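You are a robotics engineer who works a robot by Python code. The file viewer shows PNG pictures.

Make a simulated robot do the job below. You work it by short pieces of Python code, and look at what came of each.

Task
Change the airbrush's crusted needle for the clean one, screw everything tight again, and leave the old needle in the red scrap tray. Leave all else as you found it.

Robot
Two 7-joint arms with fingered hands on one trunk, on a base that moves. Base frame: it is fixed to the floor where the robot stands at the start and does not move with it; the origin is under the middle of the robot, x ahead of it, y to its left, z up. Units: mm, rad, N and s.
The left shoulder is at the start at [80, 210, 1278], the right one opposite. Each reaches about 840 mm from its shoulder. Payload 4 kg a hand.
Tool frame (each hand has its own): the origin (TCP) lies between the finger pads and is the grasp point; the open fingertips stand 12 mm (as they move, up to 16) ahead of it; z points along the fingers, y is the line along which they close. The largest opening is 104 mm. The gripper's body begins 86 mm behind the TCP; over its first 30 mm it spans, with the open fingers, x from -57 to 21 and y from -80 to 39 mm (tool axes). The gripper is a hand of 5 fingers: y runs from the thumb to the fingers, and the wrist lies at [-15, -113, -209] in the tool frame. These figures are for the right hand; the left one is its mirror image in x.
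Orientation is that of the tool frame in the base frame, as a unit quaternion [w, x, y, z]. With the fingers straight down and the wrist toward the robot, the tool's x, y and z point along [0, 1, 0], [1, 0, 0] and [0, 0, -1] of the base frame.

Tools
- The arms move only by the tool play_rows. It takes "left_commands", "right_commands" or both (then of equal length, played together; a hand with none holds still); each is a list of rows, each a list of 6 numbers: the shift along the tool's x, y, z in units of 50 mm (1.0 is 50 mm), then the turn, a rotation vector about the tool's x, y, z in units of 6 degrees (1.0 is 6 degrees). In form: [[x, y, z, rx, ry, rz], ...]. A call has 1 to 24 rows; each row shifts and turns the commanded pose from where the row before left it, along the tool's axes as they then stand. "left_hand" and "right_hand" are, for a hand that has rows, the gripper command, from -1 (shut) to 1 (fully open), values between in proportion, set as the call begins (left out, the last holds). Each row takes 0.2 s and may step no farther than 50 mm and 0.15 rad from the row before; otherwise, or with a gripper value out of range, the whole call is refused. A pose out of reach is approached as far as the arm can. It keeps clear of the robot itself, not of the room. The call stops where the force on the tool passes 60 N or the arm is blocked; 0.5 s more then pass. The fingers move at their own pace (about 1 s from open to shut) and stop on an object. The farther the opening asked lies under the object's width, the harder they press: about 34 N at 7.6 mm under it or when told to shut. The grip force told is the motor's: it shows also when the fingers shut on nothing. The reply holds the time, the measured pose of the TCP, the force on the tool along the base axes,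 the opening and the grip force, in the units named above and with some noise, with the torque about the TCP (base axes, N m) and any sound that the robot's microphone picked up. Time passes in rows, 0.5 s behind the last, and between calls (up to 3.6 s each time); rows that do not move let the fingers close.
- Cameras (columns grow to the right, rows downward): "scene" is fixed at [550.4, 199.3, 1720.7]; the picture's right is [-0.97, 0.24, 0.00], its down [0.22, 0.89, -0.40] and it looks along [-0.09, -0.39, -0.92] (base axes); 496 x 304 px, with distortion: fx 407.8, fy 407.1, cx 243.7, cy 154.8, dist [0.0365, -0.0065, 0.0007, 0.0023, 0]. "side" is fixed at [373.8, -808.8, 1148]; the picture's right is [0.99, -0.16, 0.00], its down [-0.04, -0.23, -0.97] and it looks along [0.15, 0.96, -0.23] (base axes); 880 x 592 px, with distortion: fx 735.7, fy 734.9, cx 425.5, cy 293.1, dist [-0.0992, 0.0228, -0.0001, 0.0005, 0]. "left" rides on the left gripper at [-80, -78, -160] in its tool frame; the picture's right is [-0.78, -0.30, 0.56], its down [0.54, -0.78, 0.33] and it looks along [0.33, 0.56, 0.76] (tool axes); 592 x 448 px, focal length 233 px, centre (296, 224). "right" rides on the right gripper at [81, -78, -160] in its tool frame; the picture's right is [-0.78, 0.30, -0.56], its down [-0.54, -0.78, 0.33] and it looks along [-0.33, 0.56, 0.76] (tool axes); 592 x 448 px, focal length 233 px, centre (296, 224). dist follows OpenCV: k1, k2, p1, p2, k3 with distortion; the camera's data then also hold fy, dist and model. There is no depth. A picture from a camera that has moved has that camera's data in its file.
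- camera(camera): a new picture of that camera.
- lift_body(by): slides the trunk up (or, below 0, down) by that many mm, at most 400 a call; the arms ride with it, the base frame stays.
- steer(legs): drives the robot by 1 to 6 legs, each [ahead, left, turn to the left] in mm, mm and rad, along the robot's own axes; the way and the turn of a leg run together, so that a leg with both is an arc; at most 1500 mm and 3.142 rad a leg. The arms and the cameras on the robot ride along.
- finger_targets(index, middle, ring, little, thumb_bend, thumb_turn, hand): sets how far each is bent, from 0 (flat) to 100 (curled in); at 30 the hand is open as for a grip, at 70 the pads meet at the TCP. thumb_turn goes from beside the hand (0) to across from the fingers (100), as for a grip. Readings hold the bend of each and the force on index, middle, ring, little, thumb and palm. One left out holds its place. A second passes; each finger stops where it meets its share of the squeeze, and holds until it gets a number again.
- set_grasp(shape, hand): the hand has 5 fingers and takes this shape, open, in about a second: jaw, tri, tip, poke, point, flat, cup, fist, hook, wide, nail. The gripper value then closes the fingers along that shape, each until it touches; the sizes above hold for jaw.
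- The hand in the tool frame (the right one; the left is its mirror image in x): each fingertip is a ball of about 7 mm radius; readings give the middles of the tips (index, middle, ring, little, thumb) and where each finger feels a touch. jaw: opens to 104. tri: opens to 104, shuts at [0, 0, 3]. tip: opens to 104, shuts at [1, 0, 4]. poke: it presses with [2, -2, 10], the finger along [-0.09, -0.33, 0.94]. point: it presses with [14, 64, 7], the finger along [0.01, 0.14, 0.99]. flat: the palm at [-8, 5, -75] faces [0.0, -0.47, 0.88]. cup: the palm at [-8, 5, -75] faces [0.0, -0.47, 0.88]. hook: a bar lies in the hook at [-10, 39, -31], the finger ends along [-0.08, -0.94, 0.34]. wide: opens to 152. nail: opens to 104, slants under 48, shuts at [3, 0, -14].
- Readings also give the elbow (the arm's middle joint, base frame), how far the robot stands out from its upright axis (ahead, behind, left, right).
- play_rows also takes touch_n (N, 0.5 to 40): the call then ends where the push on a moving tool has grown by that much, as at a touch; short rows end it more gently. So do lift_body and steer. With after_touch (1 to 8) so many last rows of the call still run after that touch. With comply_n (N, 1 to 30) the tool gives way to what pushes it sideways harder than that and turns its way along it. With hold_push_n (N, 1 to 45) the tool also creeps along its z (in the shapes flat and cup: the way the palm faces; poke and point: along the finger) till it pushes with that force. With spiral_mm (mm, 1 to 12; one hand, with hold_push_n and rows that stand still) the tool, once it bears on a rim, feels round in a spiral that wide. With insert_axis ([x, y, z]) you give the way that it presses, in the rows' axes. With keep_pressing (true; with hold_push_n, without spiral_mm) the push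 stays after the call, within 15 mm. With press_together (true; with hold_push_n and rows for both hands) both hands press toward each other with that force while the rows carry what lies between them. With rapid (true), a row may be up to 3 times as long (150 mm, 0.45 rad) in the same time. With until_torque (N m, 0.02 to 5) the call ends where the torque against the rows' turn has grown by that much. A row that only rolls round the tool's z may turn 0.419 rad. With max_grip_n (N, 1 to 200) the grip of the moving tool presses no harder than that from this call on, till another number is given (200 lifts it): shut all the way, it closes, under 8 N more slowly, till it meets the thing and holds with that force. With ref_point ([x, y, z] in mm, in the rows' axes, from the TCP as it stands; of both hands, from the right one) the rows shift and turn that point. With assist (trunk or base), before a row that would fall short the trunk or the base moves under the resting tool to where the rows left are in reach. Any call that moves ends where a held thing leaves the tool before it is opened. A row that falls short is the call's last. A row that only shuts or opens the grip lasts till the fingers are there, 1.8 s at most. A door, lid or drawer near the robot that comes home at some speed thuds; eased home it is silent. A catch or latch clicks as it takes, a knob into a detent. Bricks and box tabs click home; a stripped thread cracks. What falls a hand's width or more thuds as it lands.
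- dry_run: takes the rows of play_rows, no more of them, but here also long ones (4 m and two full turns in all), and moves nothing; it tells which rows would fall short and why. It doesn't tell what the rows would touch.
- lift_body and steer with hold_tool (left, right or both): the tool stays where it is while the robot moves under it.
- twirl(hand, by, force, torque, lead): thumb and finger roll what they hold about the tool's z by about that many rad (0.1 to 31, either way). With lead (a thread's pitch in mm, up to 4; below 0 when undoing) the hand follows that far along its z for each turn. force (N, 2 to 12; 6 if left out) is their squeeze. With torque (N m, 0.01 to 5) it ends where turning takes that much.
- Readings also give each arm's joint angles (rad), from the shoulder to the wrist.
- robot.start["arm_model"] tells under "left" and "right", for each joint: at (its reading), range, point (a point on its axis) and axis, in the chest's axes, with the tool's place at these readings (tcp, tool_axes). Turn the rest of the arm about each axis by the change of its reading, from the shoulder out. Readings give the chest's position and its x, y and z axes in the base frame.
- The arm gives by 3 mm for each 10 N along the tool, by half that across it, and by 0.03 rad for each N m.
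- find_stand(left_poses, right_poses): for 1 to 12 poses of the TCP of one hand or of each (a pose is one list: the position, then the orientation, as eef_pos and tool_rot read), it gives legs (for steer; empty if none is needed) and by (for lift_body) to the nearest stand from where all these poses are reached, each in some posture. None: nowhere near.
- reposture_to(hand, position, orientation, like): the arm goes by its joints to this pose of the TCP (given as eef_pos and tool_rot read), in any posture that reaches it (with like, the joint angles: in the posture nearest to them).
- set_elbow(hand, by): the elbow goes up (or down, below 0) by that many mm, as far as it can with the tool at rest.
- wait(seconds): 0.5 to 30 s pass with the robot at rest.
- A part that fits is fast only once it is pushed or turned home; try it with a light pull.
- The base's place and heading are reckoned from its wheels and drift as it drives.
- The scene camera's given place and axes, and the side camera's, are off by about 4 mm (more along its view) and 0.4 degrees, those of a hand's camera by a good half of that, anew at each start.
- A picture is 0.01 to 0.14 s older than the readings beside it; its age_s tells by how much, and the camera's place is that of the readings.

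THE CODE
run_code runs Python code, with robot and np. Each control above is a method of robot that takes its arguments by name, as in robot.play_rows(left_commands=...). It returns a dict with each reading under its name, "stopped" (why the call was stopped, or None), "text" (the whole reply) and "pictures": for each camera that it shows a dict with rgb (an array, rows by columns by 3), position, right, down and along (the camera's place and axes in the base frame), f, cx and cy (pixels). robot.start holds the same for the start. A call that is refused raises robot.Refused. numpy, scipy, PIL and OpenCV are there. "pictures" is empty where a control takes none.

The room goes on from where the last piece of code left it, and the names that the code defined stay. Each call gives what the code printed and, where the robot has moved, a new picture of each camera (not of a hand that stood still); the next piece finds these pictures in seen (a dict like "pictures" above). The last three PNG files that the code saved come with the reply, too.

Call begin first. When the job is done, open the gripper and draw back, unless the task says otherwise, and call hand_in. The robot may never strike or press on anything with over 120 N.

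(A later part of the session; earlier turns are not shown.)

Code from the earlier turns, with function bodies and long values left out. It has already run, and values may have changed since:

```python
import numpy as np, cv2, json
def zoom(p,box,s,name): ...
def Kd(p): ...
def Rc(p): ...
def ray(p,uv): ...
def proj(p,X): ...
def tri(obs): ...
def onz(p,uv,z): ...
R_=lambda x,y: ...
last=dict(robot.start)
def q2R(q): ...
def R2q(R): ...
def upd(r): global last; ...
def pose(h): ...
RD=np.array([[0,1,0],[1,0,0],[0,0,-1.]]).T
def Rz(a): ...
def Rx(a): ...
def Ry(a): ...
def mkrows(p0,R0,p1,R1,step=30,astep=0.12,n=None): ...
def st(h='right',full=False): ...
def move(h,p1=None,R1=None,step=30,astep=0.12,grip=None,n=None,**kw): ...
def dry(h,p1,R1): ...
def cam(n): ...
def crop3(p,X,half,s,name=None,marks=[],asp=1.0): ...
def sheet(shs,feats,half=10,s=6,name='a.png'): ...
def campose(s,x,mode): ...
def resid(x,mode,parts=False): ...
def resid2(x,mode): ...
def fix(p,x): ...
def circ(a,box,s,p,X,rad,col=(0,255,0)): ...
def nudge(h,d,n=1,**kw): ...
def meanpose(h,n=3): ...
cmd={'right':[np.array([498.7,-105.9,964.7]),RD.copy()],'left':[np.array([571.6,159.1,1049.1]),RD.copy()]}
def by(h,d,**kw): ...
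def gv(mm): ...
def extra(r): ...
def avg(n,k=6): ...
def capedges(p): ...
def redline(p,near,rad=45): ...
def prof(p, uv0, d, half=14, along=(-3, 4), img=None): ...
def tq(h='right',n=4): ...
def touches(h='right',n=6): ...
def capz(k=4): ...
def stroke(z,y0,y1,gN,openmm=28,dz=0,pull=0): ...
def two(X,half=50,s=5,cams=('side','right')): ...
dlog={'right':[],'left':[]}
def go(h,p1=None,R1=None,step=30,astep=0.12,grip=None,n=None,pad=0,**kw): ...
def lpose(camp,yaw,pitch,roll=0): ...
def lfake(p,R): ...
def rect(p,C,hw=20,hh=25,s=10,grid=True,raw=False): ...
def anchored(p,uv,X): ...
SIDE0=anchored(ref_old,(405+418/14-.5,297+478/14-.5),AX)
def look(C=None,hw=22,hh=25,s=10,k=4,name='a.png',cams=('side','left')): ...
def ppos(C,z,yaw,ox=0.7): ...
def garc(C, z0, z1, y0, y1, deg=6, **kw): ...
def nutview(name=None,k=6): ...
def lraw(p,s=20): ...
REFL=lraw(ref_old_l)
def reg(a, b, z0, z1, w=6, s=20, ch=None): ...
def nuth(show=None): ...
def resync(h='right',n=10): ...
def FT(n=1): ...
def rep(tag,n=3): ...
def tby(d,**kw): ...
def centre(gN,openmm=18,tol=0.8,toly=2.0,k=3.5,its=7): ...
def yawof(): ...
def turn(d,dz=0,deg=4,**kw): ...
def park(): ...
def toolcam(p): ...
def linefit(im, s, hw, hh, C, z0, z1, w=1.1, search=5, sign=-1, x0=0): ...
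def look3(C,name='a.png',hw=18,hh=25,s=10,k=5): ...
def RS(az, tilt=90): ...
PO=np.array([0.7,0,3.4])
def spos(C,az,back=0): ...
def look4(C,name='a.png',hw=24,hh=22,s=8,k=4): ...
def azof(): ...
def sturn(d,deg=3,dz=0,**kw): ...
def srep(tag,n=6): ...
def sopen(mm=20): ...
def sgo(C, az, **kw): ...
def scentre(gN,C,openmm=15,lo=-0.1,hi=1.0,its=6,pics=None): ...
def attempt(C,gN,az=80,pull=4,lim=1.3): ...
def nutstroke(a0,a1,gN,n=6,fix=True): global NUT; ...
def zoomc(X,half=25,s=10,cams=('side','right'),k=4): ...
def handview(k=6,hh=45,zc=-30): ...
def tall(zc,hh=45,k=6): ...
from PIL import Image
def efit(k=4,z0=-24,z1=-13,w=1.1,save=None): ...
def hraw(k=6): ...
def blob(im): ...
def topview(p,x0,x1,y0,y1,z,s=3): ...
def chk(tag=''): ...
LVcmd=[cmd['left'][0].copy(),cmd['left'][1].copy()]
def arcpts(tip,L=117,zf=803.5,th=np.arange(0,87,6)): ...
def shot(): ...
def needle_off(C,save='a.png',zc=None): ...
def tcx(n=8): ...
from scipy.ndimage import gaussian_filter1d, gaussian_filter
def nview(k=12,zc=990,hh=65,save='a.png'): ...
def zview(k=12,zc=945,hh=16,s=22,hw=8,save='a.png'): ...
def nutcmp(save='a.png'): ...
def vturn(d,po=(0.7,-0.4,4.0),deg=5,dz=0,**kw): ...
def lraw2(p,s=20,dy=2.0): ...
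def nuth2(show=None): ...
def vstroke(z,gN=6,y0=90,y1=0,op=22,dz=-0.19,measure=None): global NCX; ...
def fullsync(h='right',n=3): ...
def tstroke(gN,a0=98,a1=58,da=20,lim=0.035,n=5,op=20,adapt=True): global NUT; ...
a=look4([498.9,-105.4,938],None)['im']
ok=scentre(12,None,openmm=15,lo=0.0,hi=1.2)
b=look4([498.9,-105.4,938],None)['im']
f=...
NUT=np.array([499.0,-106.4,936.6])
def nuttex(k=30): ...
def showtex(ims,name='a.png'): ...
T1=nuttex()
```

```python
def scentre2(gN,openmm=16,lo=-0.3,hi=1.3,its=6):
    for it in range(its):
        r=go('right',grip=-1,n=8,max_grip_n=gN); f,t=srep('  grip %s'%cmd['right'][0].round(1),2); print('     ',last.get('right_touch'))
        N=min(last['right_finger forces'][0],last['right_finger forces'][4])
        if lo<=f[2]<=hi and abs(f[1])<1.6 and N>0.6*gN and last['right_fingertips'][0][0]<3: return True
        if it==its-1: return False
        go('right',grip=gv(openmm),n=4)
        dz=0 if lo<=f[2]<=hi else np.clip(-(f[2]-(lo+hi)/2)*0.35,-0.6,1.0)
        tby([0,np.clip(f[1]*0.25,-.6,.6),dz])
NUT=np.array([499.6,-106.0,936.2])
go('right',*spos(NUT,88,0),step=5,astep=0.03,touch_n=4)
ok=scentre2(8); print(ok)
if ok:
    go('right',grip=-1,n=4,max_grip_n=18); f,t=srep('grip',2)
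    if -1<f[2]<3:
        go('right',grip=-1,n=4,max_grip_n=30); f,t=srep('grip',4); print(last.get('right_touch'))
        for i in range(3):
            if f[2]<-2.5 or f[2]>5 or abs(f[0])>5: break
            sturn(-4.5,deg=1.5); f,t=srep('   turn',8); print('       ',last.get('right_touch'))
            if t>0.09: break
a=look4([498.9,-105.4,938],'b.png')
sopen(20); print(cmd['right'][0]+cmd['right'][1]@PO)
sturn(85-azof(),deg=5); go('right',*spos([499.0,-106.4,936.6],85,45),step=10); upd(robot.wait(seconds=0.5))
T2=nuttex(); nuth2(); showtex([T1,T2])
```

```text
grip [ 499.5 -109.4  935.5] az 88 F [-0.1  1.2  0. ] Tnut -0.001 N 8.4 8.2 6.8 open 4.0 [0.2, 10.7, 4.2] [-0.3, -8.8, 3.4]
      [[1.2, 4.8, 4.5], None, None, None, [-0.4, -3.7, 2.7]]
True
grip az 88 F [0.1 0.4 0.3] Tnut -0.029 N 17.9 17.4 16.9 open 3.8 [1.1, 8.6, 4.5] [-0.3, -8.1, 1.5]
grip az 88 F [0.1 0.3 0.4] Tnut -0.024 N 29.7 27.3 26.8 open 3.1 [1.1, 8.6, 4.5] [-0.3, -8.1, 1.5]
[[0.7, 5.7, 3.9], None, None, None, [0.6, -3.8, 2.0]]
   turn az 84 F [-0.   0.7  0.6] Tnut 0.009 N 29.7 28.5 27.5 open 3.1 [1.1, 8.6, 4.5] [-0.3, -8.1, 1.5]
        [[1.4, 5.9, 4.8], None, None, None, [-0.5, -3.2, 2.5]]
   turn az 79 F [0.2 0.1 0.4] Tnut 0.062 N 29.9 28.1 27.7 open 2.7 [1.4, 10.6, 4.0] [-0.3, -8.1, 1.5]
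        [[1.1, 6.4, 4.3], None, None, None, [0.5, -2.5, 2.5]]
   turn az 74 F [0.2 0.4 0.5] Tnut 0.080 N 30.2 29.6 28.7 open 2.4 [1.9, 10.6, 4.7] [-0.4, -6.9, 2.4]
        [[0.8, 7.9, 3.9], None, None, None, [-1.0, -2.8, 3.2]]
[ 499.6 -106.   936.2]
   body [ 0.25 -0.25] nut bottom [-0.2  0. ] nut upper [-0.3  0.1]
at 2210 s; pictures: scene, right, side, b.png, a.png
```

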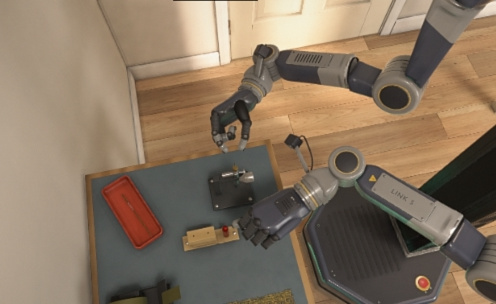

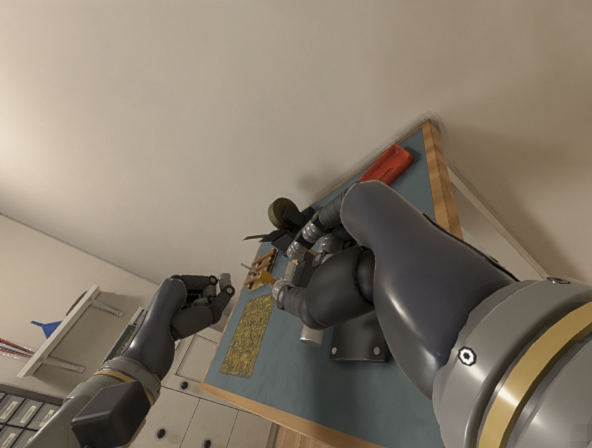

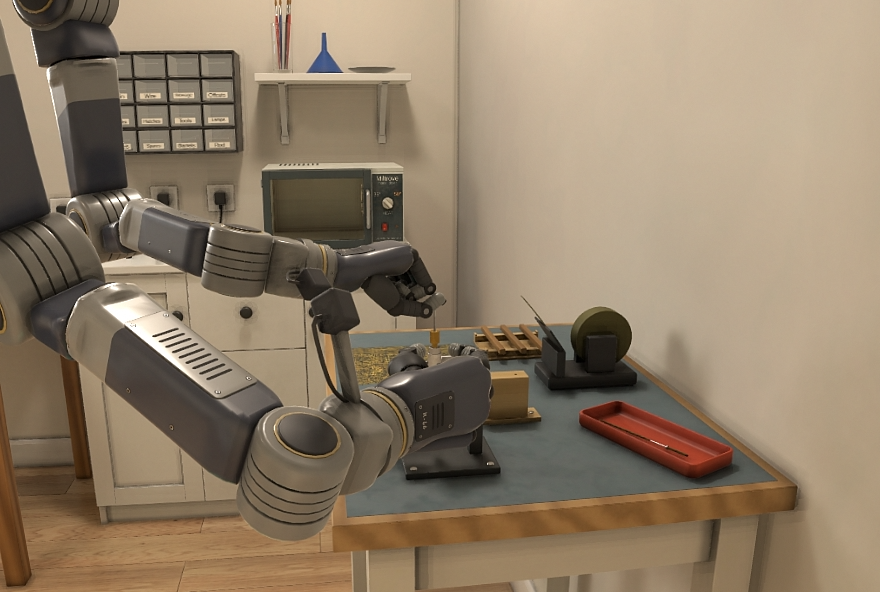

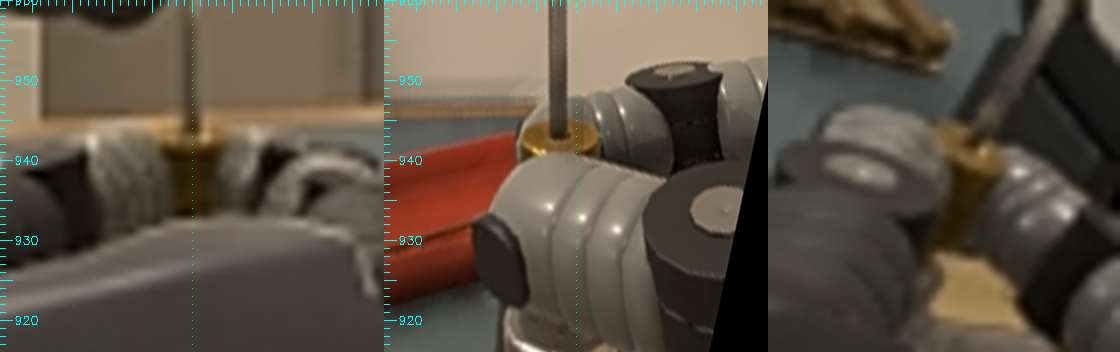

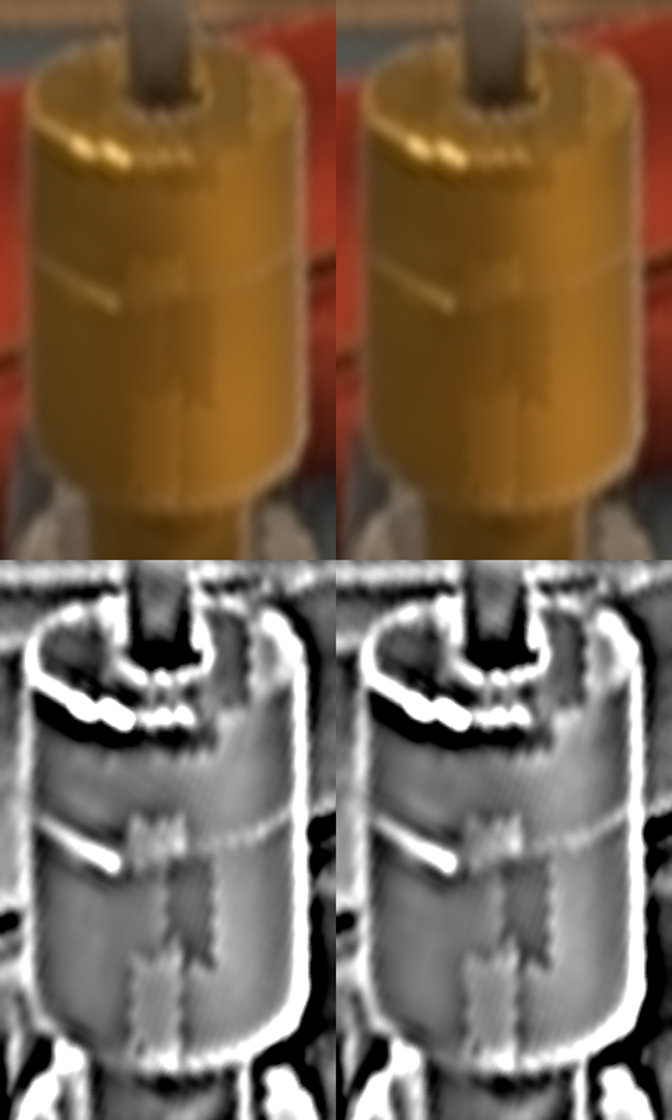

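```python
go('right',[499,-180,1015],RS(85),step=15); 
go('right',[499,-180,1025],RD,astep=0.13); st(full=True)
by('left',[-20,130,40],step=25); st('left')
print(dry('right',[545,-7,1025],Rz(90)@RD)[:60])
go('right',[545,-60,1025],Rz(90)@RD,step=20,astep=0.13,grip=gv(28))
go('right',[545,-7.3,960],step=15); fullsync(n=2)
go('right',[544.7,-7.4,895],step=12,touch_n=4); st(full=True); print(last['right_elbow'])
v=toolcam(avg('right',5)); ps=avg('side',5); q=dict(SIDE0); q['f32']=ps['f32']; pl=avg('left',5)
Image.fromarray(np.hstack([rect(q,[545,-6,870],25,45,7),rect(pl,[545,-6,870],25,45,7),rect(v,[0,0,-30],25,45,7)])).save('a.png')
```

```text
right t 2215.0 p [ 497.2 -181.1 1026.3] zax [-0.006  0.    -1.   ] yax [ 1.    -0.003 -0.006] F [-0.1, 0.3, 0.0] T [-0.01, 0.0, -0.01] open 23.8 grip 0.0 stop None
  tips [[-0.2, 16.4, 3.8], [-8.9, -3.9, -46.7], [-25.5, -7.2, -54.9], [-36.1, -8.1, -62.6], [0.3, -18.3, 1.8]] ff [0.0, 0.0, 0.0, 0.0, 0.0, 0.0] bend [62.0, 93.0, 95.0, 96.0, 61.0, 100.0] j [-0.463, 0.396, 0.497, 1.915, -0.15, -1.616, -0.119]
left t 2216.7 p [495.9 159.2 960.1] zax [ 0.602  0.223 -0.767] yax [0.722 0.26  0.642] F [-0.4, 0.4, -0.6] T [-0.04, -0.02, 0.01] open 96.2 grip 0.1 stop None
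every row is in reach
right fingertips at the last pose, as 
sync dp [-0.9 -0.7  1.8] dR deg [0.11 0.11 0.  ]
right t 2226.5 p [544.2  -7.4 894.3] zax [-0.002  0.002 -1.   ] yax [0.    1.    0.002] F [0.6, -0.7, 0.1] T [-0.01, -0.01, -0.01] open 31.2 grip 0.0 stop None
  tips [[0.1, 21.0, 3.8], [-8.2, -2.6, -46.8], [-25.5, -7.2, -54.9], [-36.1, -8.1, -62.6], [-0.2, -21.8, 1.8]] ff [0.1, 0.0, 0.0, 0.0, 0.0, 0.1] bend [59.0, 93.0, 95.0, 96.0, 58.0, 100.0] j [-0.302, 0.74, 0.267, 0.86, 0.466, -1.518, -1.484]
[254.7, -148.0, 1081.7]
at 2226 s; pictures: scene, right, left, side, a.png
```

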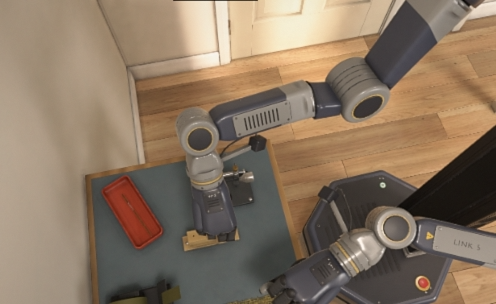

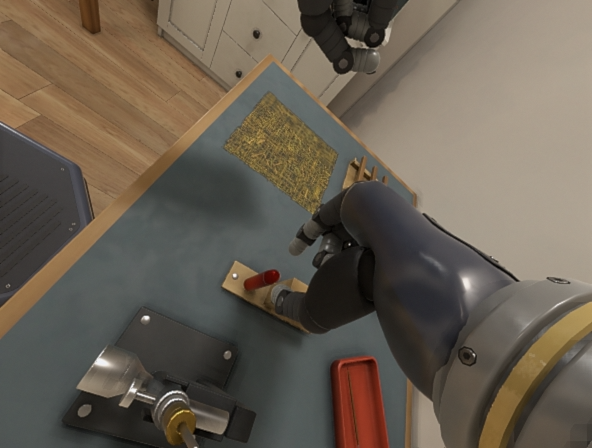

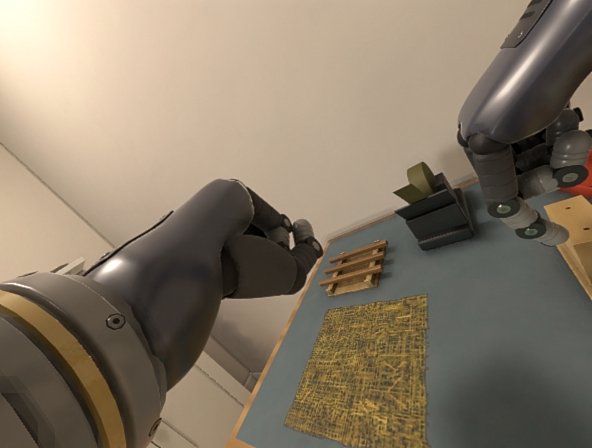

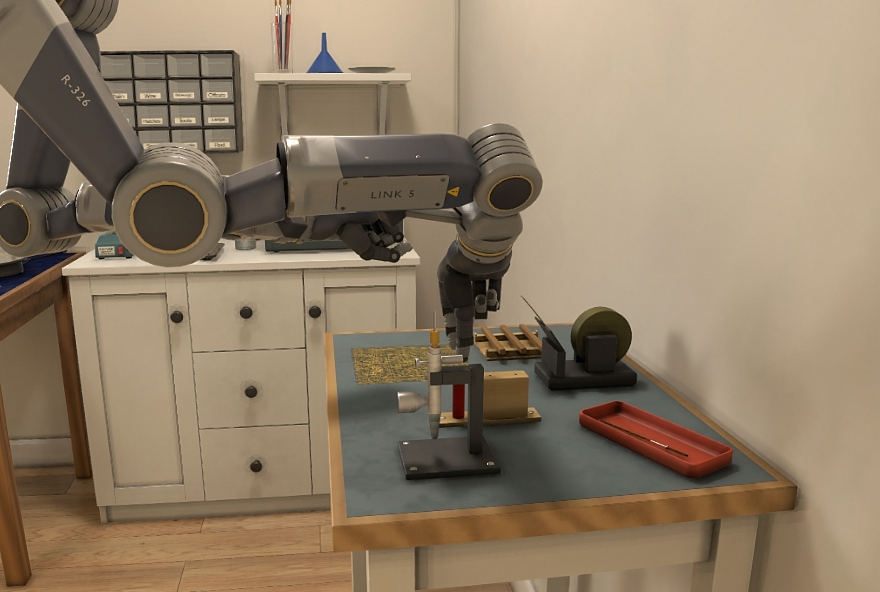

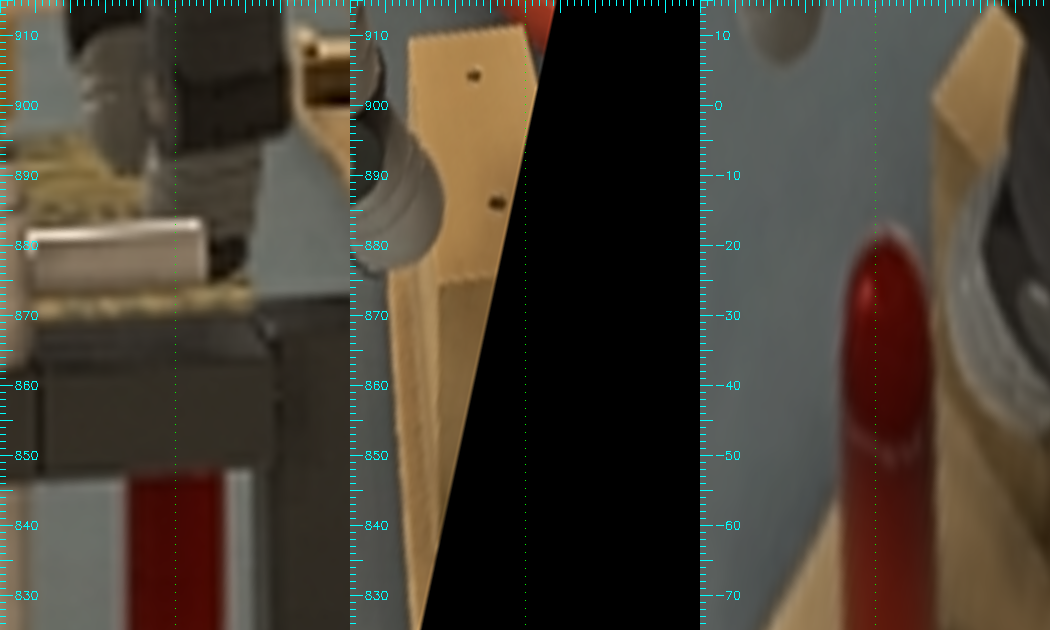

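```python
r=go('right',[545.8,-7.4,850],step=6,touch_n=3); st()
a=rect(toolcam(avg('right',5)),[0,0,-10],25,45,7)
r=go('right',grip=-1,n=12,max_grip_n=6); print(touches(n=3),last['right_fingertips'][0],last['right_fingertips'][4],last['right_finger forces'])
b=rect(toolcam(avg('right',5)),[0,0,-10],25,45,7)
Image.fromarray(np.hstack([a,b])).save('a.png')
```

```text
right t 2228.7 p [546.4  -7.6 849.9] zax [-0.002  0.004 -1.   ] yax [0.    1.    0.004] F [-0.4, 0.2, 0.2] T [0.01, -0.04, 0.01] open 31.2 grip 0.0 stop None
([[-0.2, 5.0, 3.9], [1.1, -7.8, 1.6]], 'Ttool', array([-0.01 ,  0.01 , -0.027]), 'Ftool', array([0.1, 0.3, 0.4]), 'open', 12.3, 5.7) [0.7, 9.9, 3.5] [-0.1, -13.8, 1.9] [4.7, 0.0, 0.0, 0.1, 4.4, 0.0]
at 2234 s; pictures: scene, right, side, a.png
```

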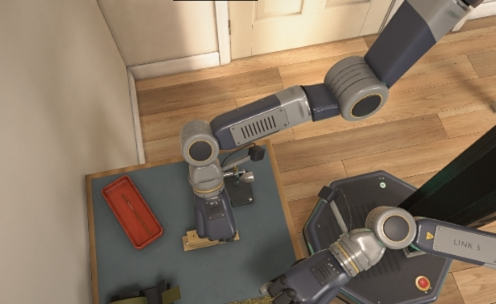

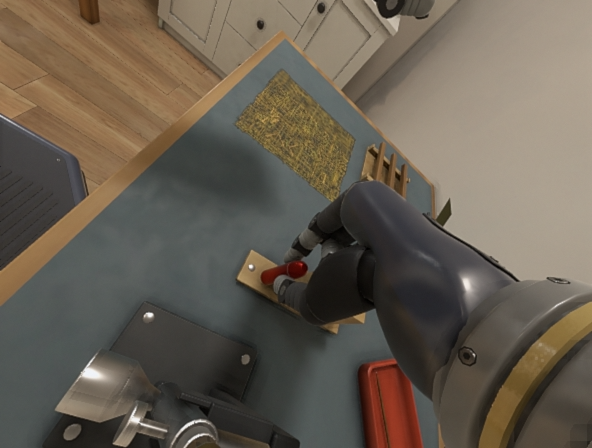

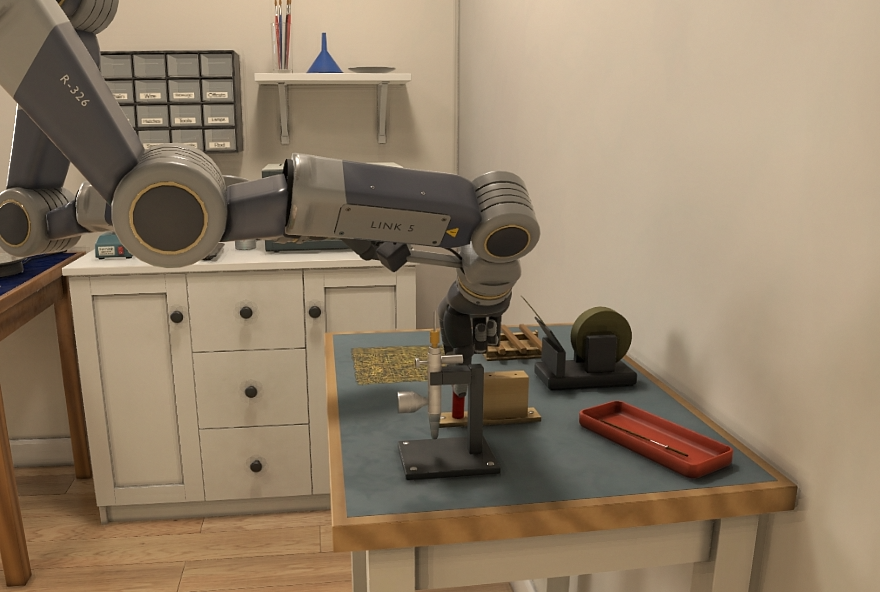

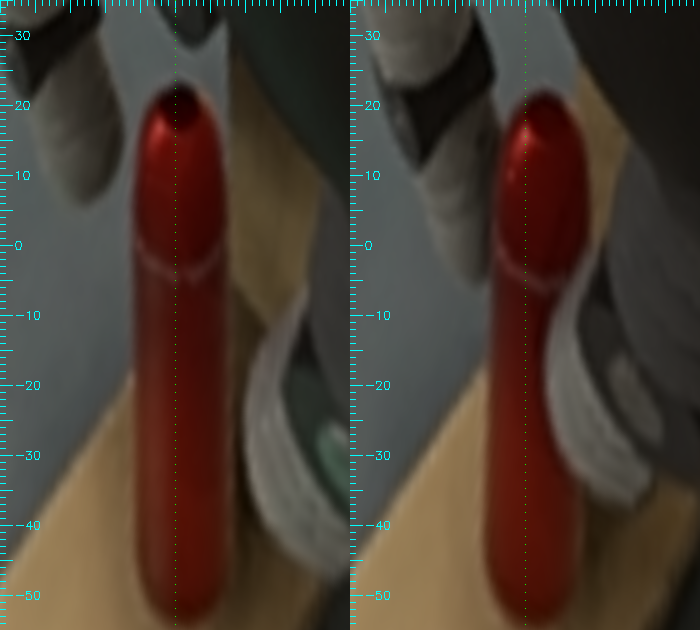

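```python
for i in range(3):
    r=by('right',[0,0,15],step=3,touch_n=3); print(touches(n=1))
b=rect(toolcam(avg('right',5)),[0,0,-10],25,45,7)
go('right',[545.8,-7.4,1030],step=15); print(touches(n=1))
go('right',[499.2,-105.0,1025],step=12); print(touches(n=1)); st()
go('left',LVcmd[0]+[0,3,0],LVcmd[1],step=15); st('left')
upd(robot.wait(seconds=0.5))
L=look([498.9,-105.4,985],18,55,8,5,None)
Image.fromarray(np.hstack([L['im'],rect(toolcam(avg('right',5)),[0,0,-20],18,55,8)])).save('a.png')
```

```text
([[0.8, 5.0, 3.9], [1.7, -7.7, 2.1]], 'Ttool', array([ 0.  ,  0.01, -0.01]), 'Ftool', array([ 0.1,  0.3, -0.1]), 'open', 12.3, 6.1)
([[0.4, 4.7, 3.5], [1.3, -7.8, 1.6]], 'Ttool', array([-0.03,  0.02,  0.01]), 'Ftool', array([ 0.2, -0.1,  0.1]), 'open', 12.3, 5.9)
([[0.0, 6.4, 3.6], [-0.2, -8.0, 3.5]], 'Ttool', array([-0.01,  0.01,  0.  ]), 'Ftool', array([ 0.1,  0.2, -0.1]), 'open', 9.2, 6.1)
([[1.0, 5.8, 3.8], [1.0, -7.9, 3.3]], 'Ttool', array([-0.01, -0.  ,  0.01]), 'Ftool', array([-0.1, -0.2,  0. ]), 'open', 9.1, 6.4)
([[1.3, 5.8, 4.1], [1.3, -8.2, 3.3]], 'Ttool', array([ 0.  , -0.01, -0.  ]), 'Ftool', array([-0.2, -0.3,  0.3]), 'open', 10.3, 5.8)
right t 2245.1 p [ 497.2 -105.8 1024.6] zax [-0.002  0.004 -1.   ] yax [0.    1.    0.004] F [0.0, 0.2, -0.1] T [0.0, -0.01, 0.0] open 10.3 grip 5.8 stop None
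left t 2247.4 p [516.2  32.3 919.3] zax [ 0.603  0.224 -0.766] yax [0.721 0.258 0.643] F [0.9, -0.1, 0.5] T [0.01, 0.02, -0.03] open 96.2 grip 0.1 stop None
at 2248 s; pictures: scene, right, left, side, a.png
```

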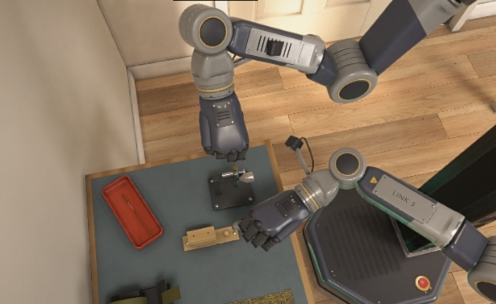

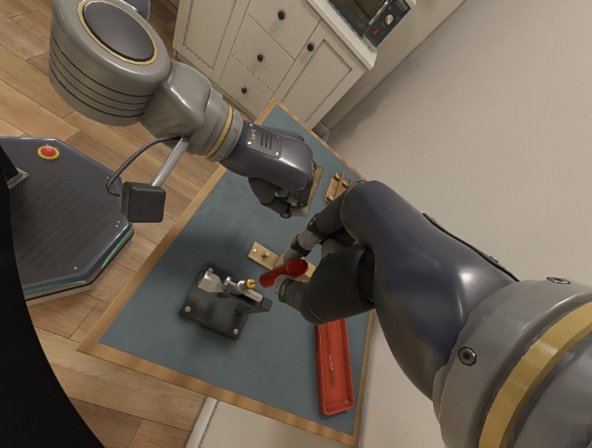

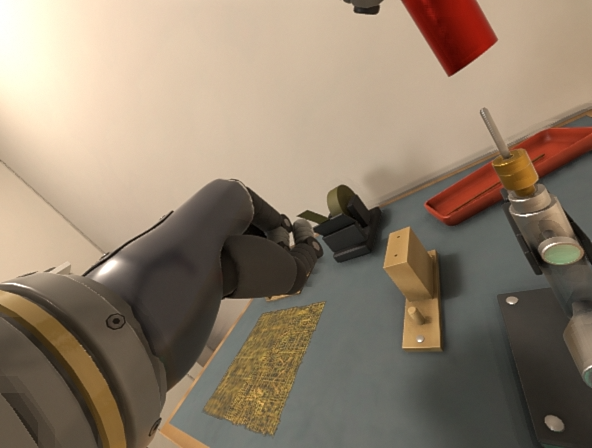

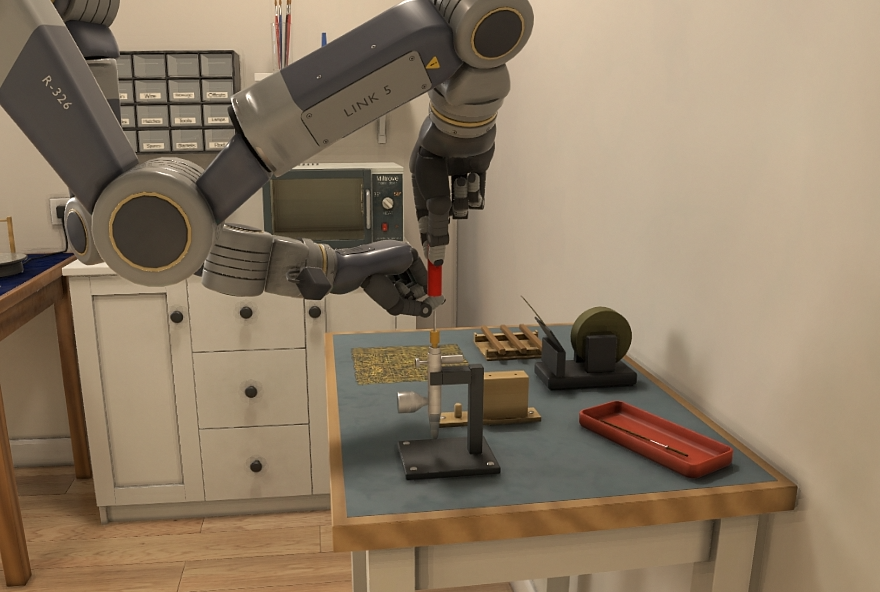

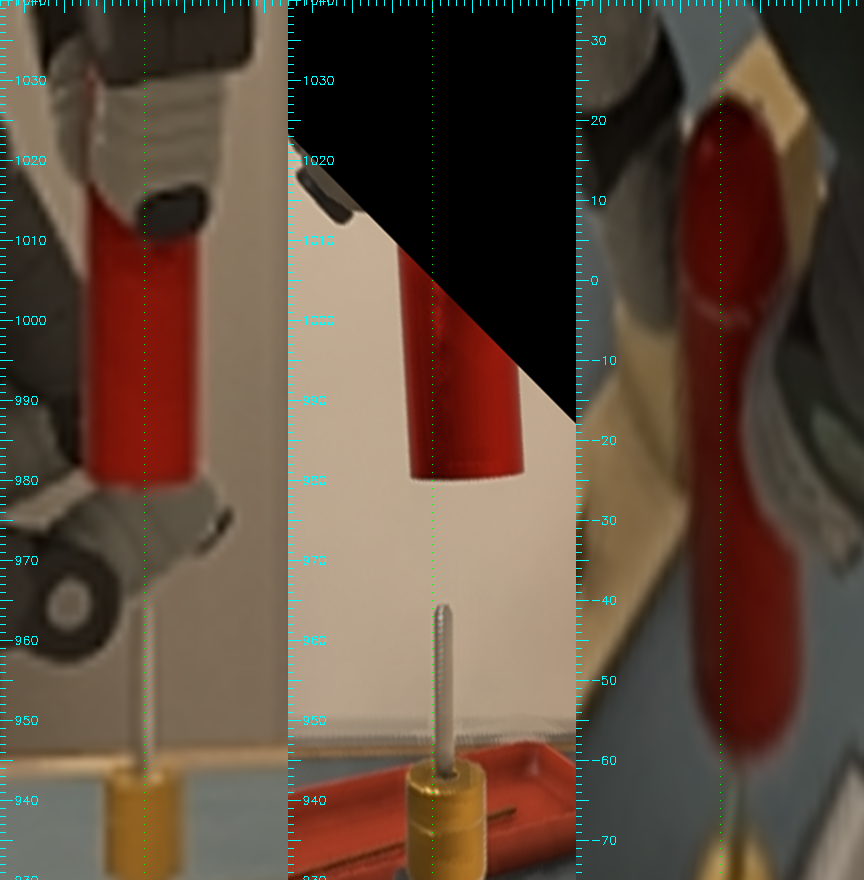

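```python
go('right',cmd['right'][0]+[0.3,0.6,-10],Rx(2.7)@cmd['right'][1],step=2,astep=0.015)
a=look([498.9,-105.4,965],14,45,10,5,None)['im']
r=by('right',[0,0,-24],step=3,touch_n=1.5); print(touches(n=1))
b=look([498.9,-105.4,965],14,45,10,5,None)['im']
Image.fromarray(np.hstack([a,b])).save('a.png'); print(cmd['right'][0])
```

```text
([[1.3, 5.5, 4.6], [2.2, -8.0, 2.5]], 'Ttool', array([-0.02,  0.  , -0.01]), 'Ftool', array([-0.3, -0.1,  0.2]), 'open', 9.7, 6.2)
[ 499.5 -104.4  991. ]
at 2253 s; pictures: scene, right, side, a.png
```

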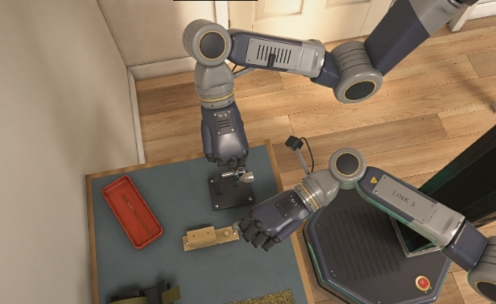

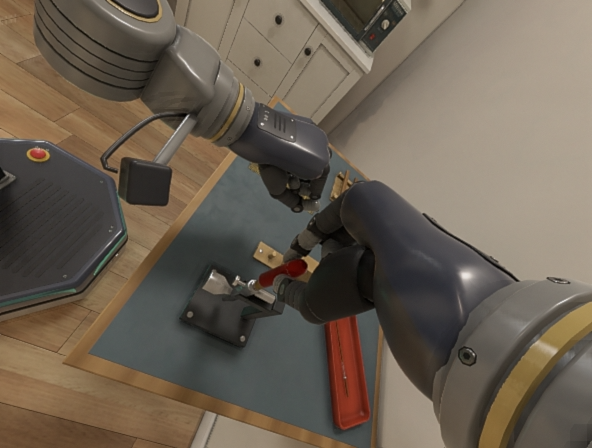

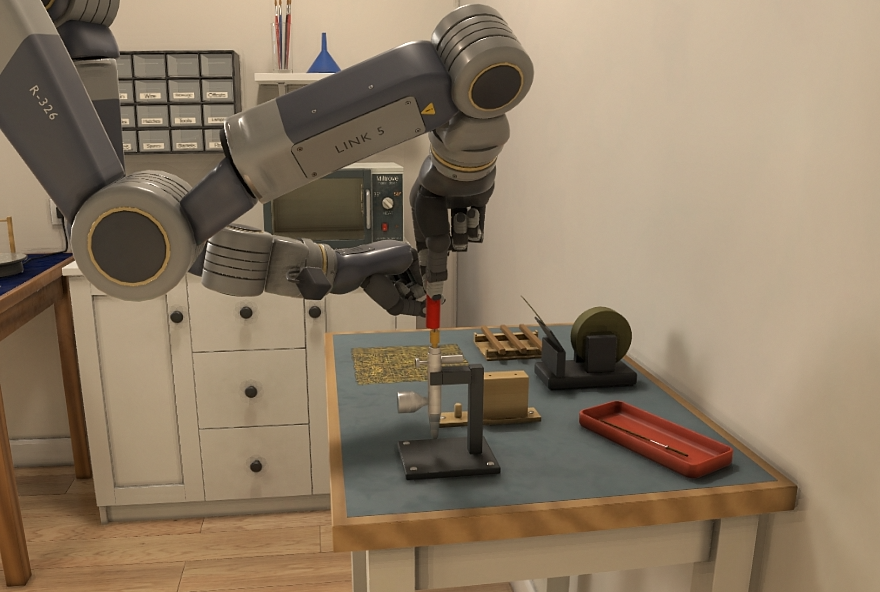

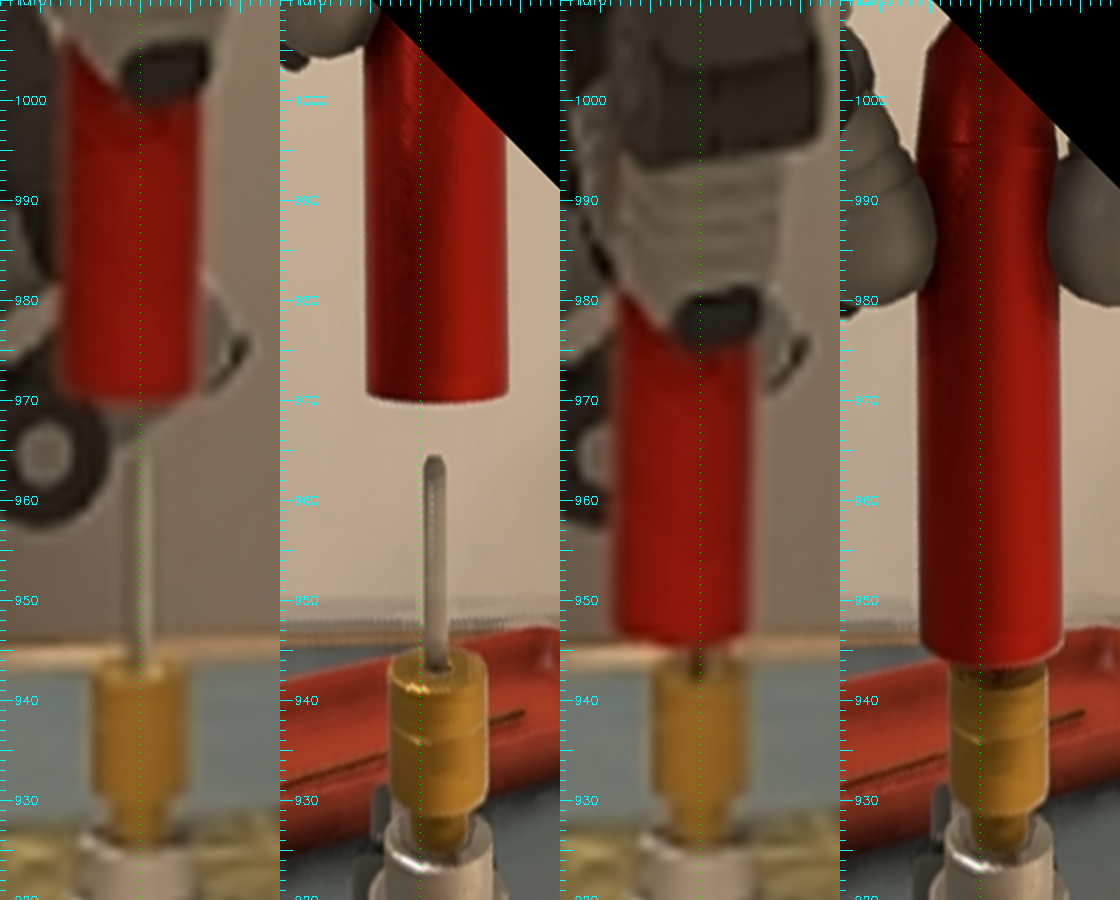

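```python
go('right',cmd['right'][0]+[1.2,-0.7,-1],Ry(-0.7)@cmd['right'][1],n=4); upd(robot.wait(seconds=0.5))
a=look([498.9,-105.4,948],12,28,14,6,'a.png')['im']
```

```text
at 2254 s; pictures: scene, side, a.png
```

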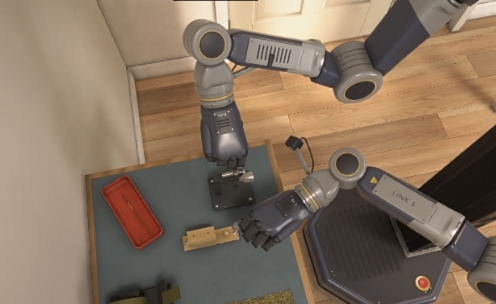

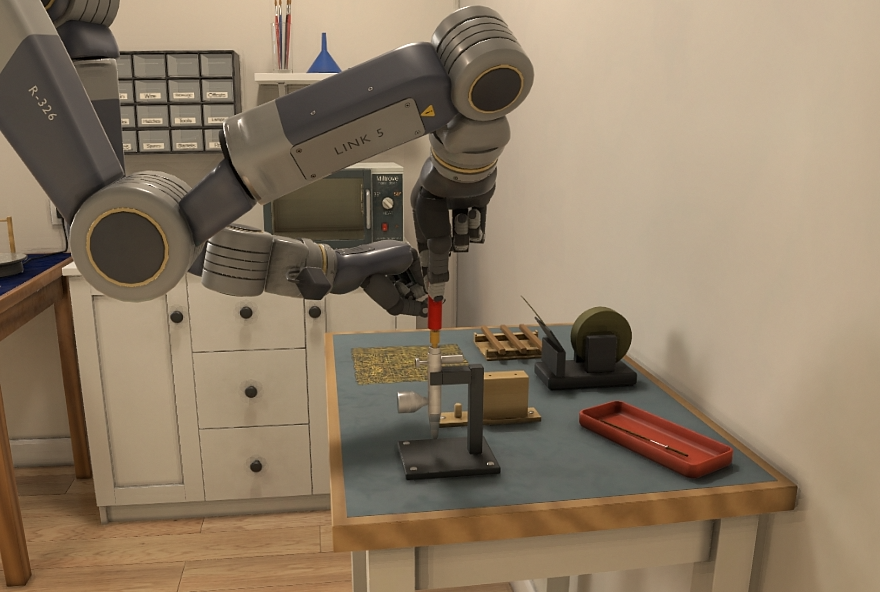

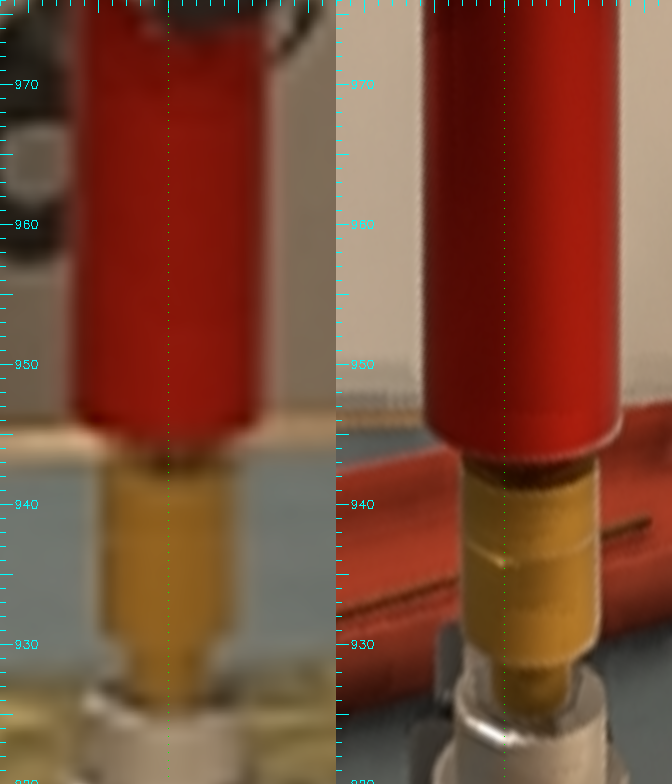

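```python
r=by('right',[0,-0.4,-4],step=1,touch_n=1.5); print(touches(n=1))
if not r['stopped']:
    r=by('right',[0,0,-12],step=1.5,touch_n=1.5); print(touches(n=2))
a=look([498.9,-105.4,938],12,28,14,6,'a.png')['im']; print(cmd['right'][0])
```

```text
([[1.2, 5.6, 4.3], [2.3, -7.3, 3.4]], 'Ttool', array([0.01 , 0.019, 0.031]), 'Ftool', array([ 0.4, -0. ,  0.3]), 'open', 9.7, 6.0)
([[1.0, 5.4, 3.8], [1.8, -7.8, 3.6]], 'Ttool', array([-0.005, -0.02 , -0.001]), 'Ftool', array([-0.1,  0. ,  0. ]), 'open', 9.7, 5.8)
[ 500.7 -105.5  974. ]
at 2259 s; pictures: scene, right, side, a.png
```

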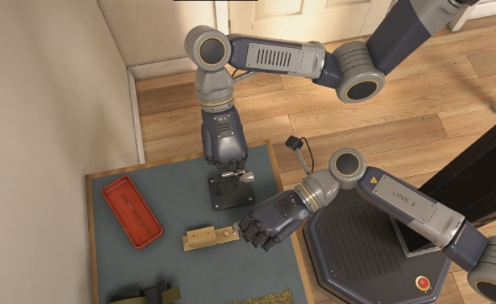

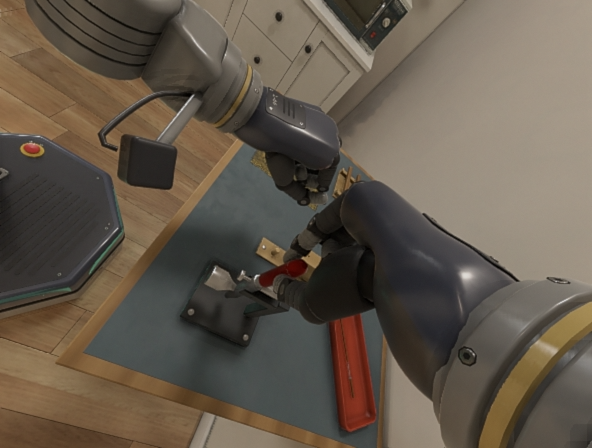

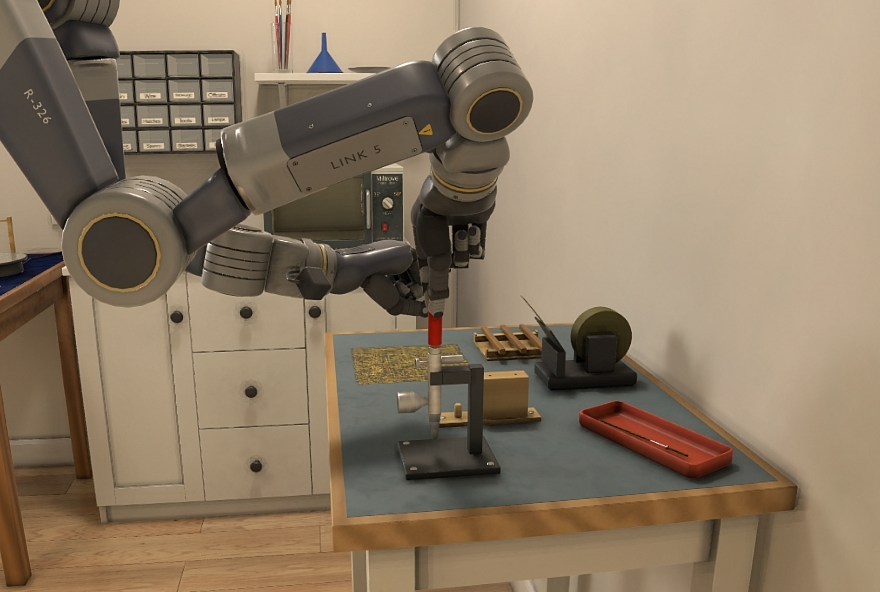

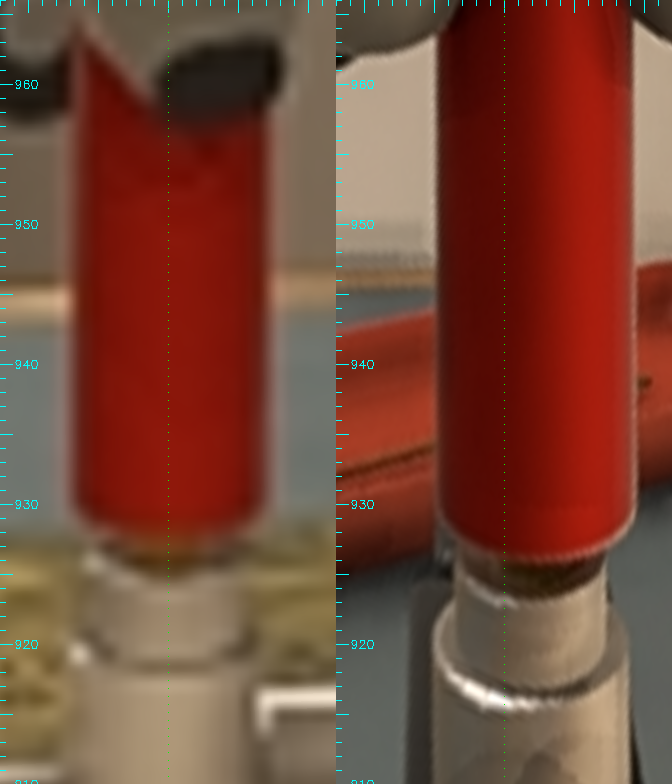

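```python
r=by('right',[-0.2,0.5,-1.5],n=3,touch_n=1.5)
r=by('right',[0,0,-5.5],step=0.5,touch_n=1.5); print(touches(n=2)); extra(r)
a=look([498.9,-105.4,938],12,28,14,6,'a.png')['im']; print(cmd['right'][0],capz())
```

```text
STOP stopped in row 11 (right hand): the force on the tool changed by as much as was asked; the commanded pose now lies on the row's line, as far along as the tool got
([[0.8, 5.1, 3.7], [2.3, -8.4, 3.0]], 'Ttool', array([ 0.01 , -0.005, -0.   ]), 'Ftool', array([0.6, 0.4, 0.9]), 'open', 9.6, 5.8)
right_touch: [[0.6, 5.2, 4.4], -, -, -, [1.3, -7.9, 2.6]]
stopped in row 11 (right hand): the force on the tool changed by as much as was asked; the commanded pose now lies on the row's line, as far along as the tool got
[ 500.5  -105.    969.25] 351.46
at 2264 s; pictures: scene, right, side, a.png
```

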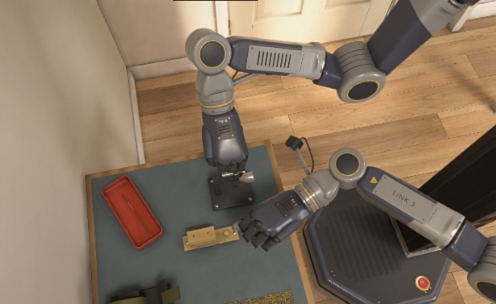

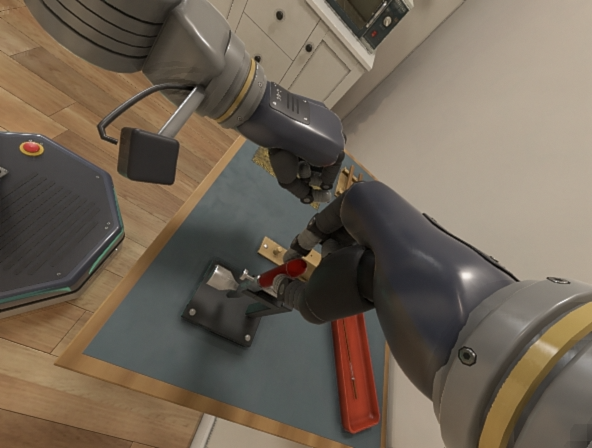

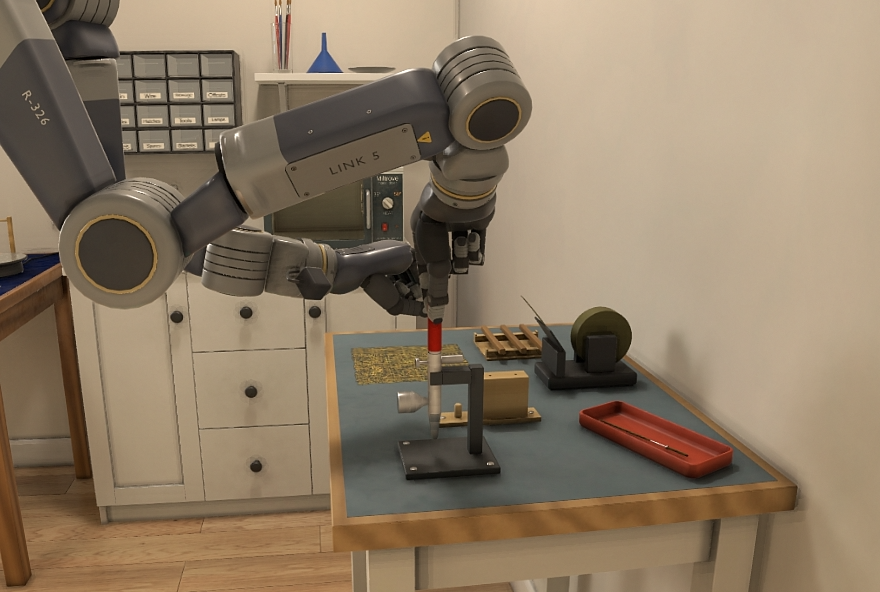

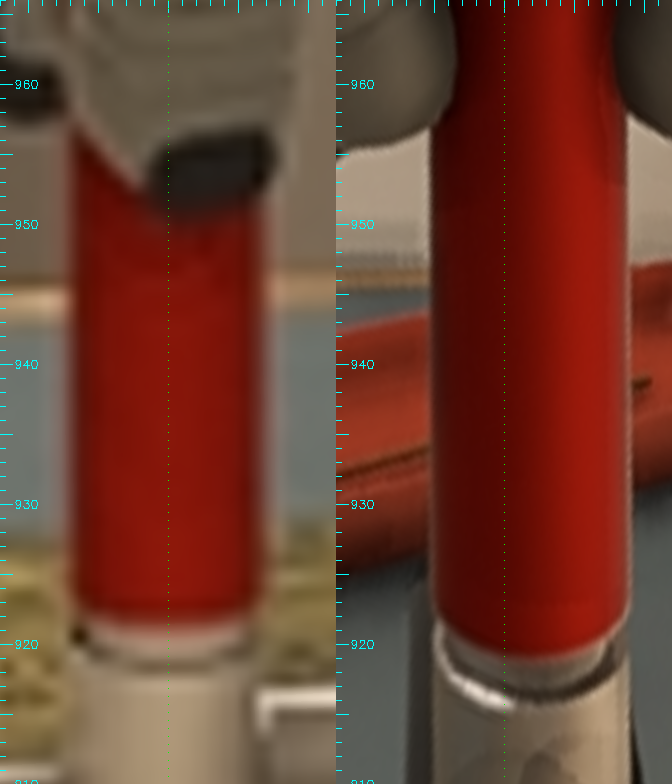

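```python
by('right',[0,0,-0.6],n=1)
for i in range(3):
    vturn(-30,po=(1.1,-1.4,3.5),deg=5,dz=-0.1); rep('turn',1)
print(capz())
CC=np.array([498.7,-106.4])
def cstroke(z,gN=6,y0=90,y1=0,op=27):
    go('right',grip=gv(op),n=3)
    go('right',*ppos(CC,z,y0),astep=0.14)
    p,R=pose('right'); off=np.mean(dlog['right'][-2:],0)
    cmd['right']=[cmd['right'][0]+0.7*(p-cmd['right'][0]),cmd['right'][1]]
    go('right',*ppos(CC,z,y0),n=2)
    go('right',grip=-1,n=9,max_grip_n=gN); t=touches(n=1)
    po=(0.7,-0.3,3.5)
    if t[0]: po=(np.clip((t[0][0][0]+t[0][1][0])/2,-0.3,1.7),np.clip((t[0][0][1]+t[0][1][1])/2,-1.5,1),3.5)
    r=vturn(y1-y0,po=po,deg=6,dz=-0.25); t2=touches(n=2)
    c=capz()
    print('grip',t[0],t[4],'end Tz',t2[2][2],t2[4],t2[6],'capz',c)
    return c,t2[2][2]
for i in range(4):
    c,tz=cstroke(967-0.25*i)
look([498.9,-105.4,950],20,40,9,4,'a.png');
```

```text
turn F [0.6 0.1 0.8] Tz -0.009 N 5.9 5.5 5.5 open 9.3
turn F [0.4 0.9 0.3] Tz 0.002 N 6.1 5.9 5.2 open 9.3
turn F [ 1.3 -0.2  0.4] Tz -0.031 N 5.8 5.5 5.5 open 9.2
351.72
grip [[0.2, 6.4, 5.0], [-0.1, -7.9, 2.2]] [ 0.2  0.6 -0.5] end Tz -0.01 [-0.5 -0.2 -0. ] 9.0 capz 351.95
grip [[1.1, 5.3, 4.9], [0.8, -7.9, 2.7]] [-0.   0.7  0.1] end Tz 0.0 [-0.4  2.3 -0.1] 6.0 capz 352.23
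grip [[1.6, 5.6, 4.4], [-0.2, -6.8, 3.1]] [-0.1 -1.   0. ] end Tz -0.015 [3.  1.  0.1] 8.7 capz 352.44
grip [[0.7, 7.1, 5.2], [0.1, -7.3, 3.4]] [-0.6  0.1  0. ] end Tz 0.005 [-1.8  0.9  0.1] 6.7 capz 352.73
at 2322 s; pictures: scene, right, side, a.png
```

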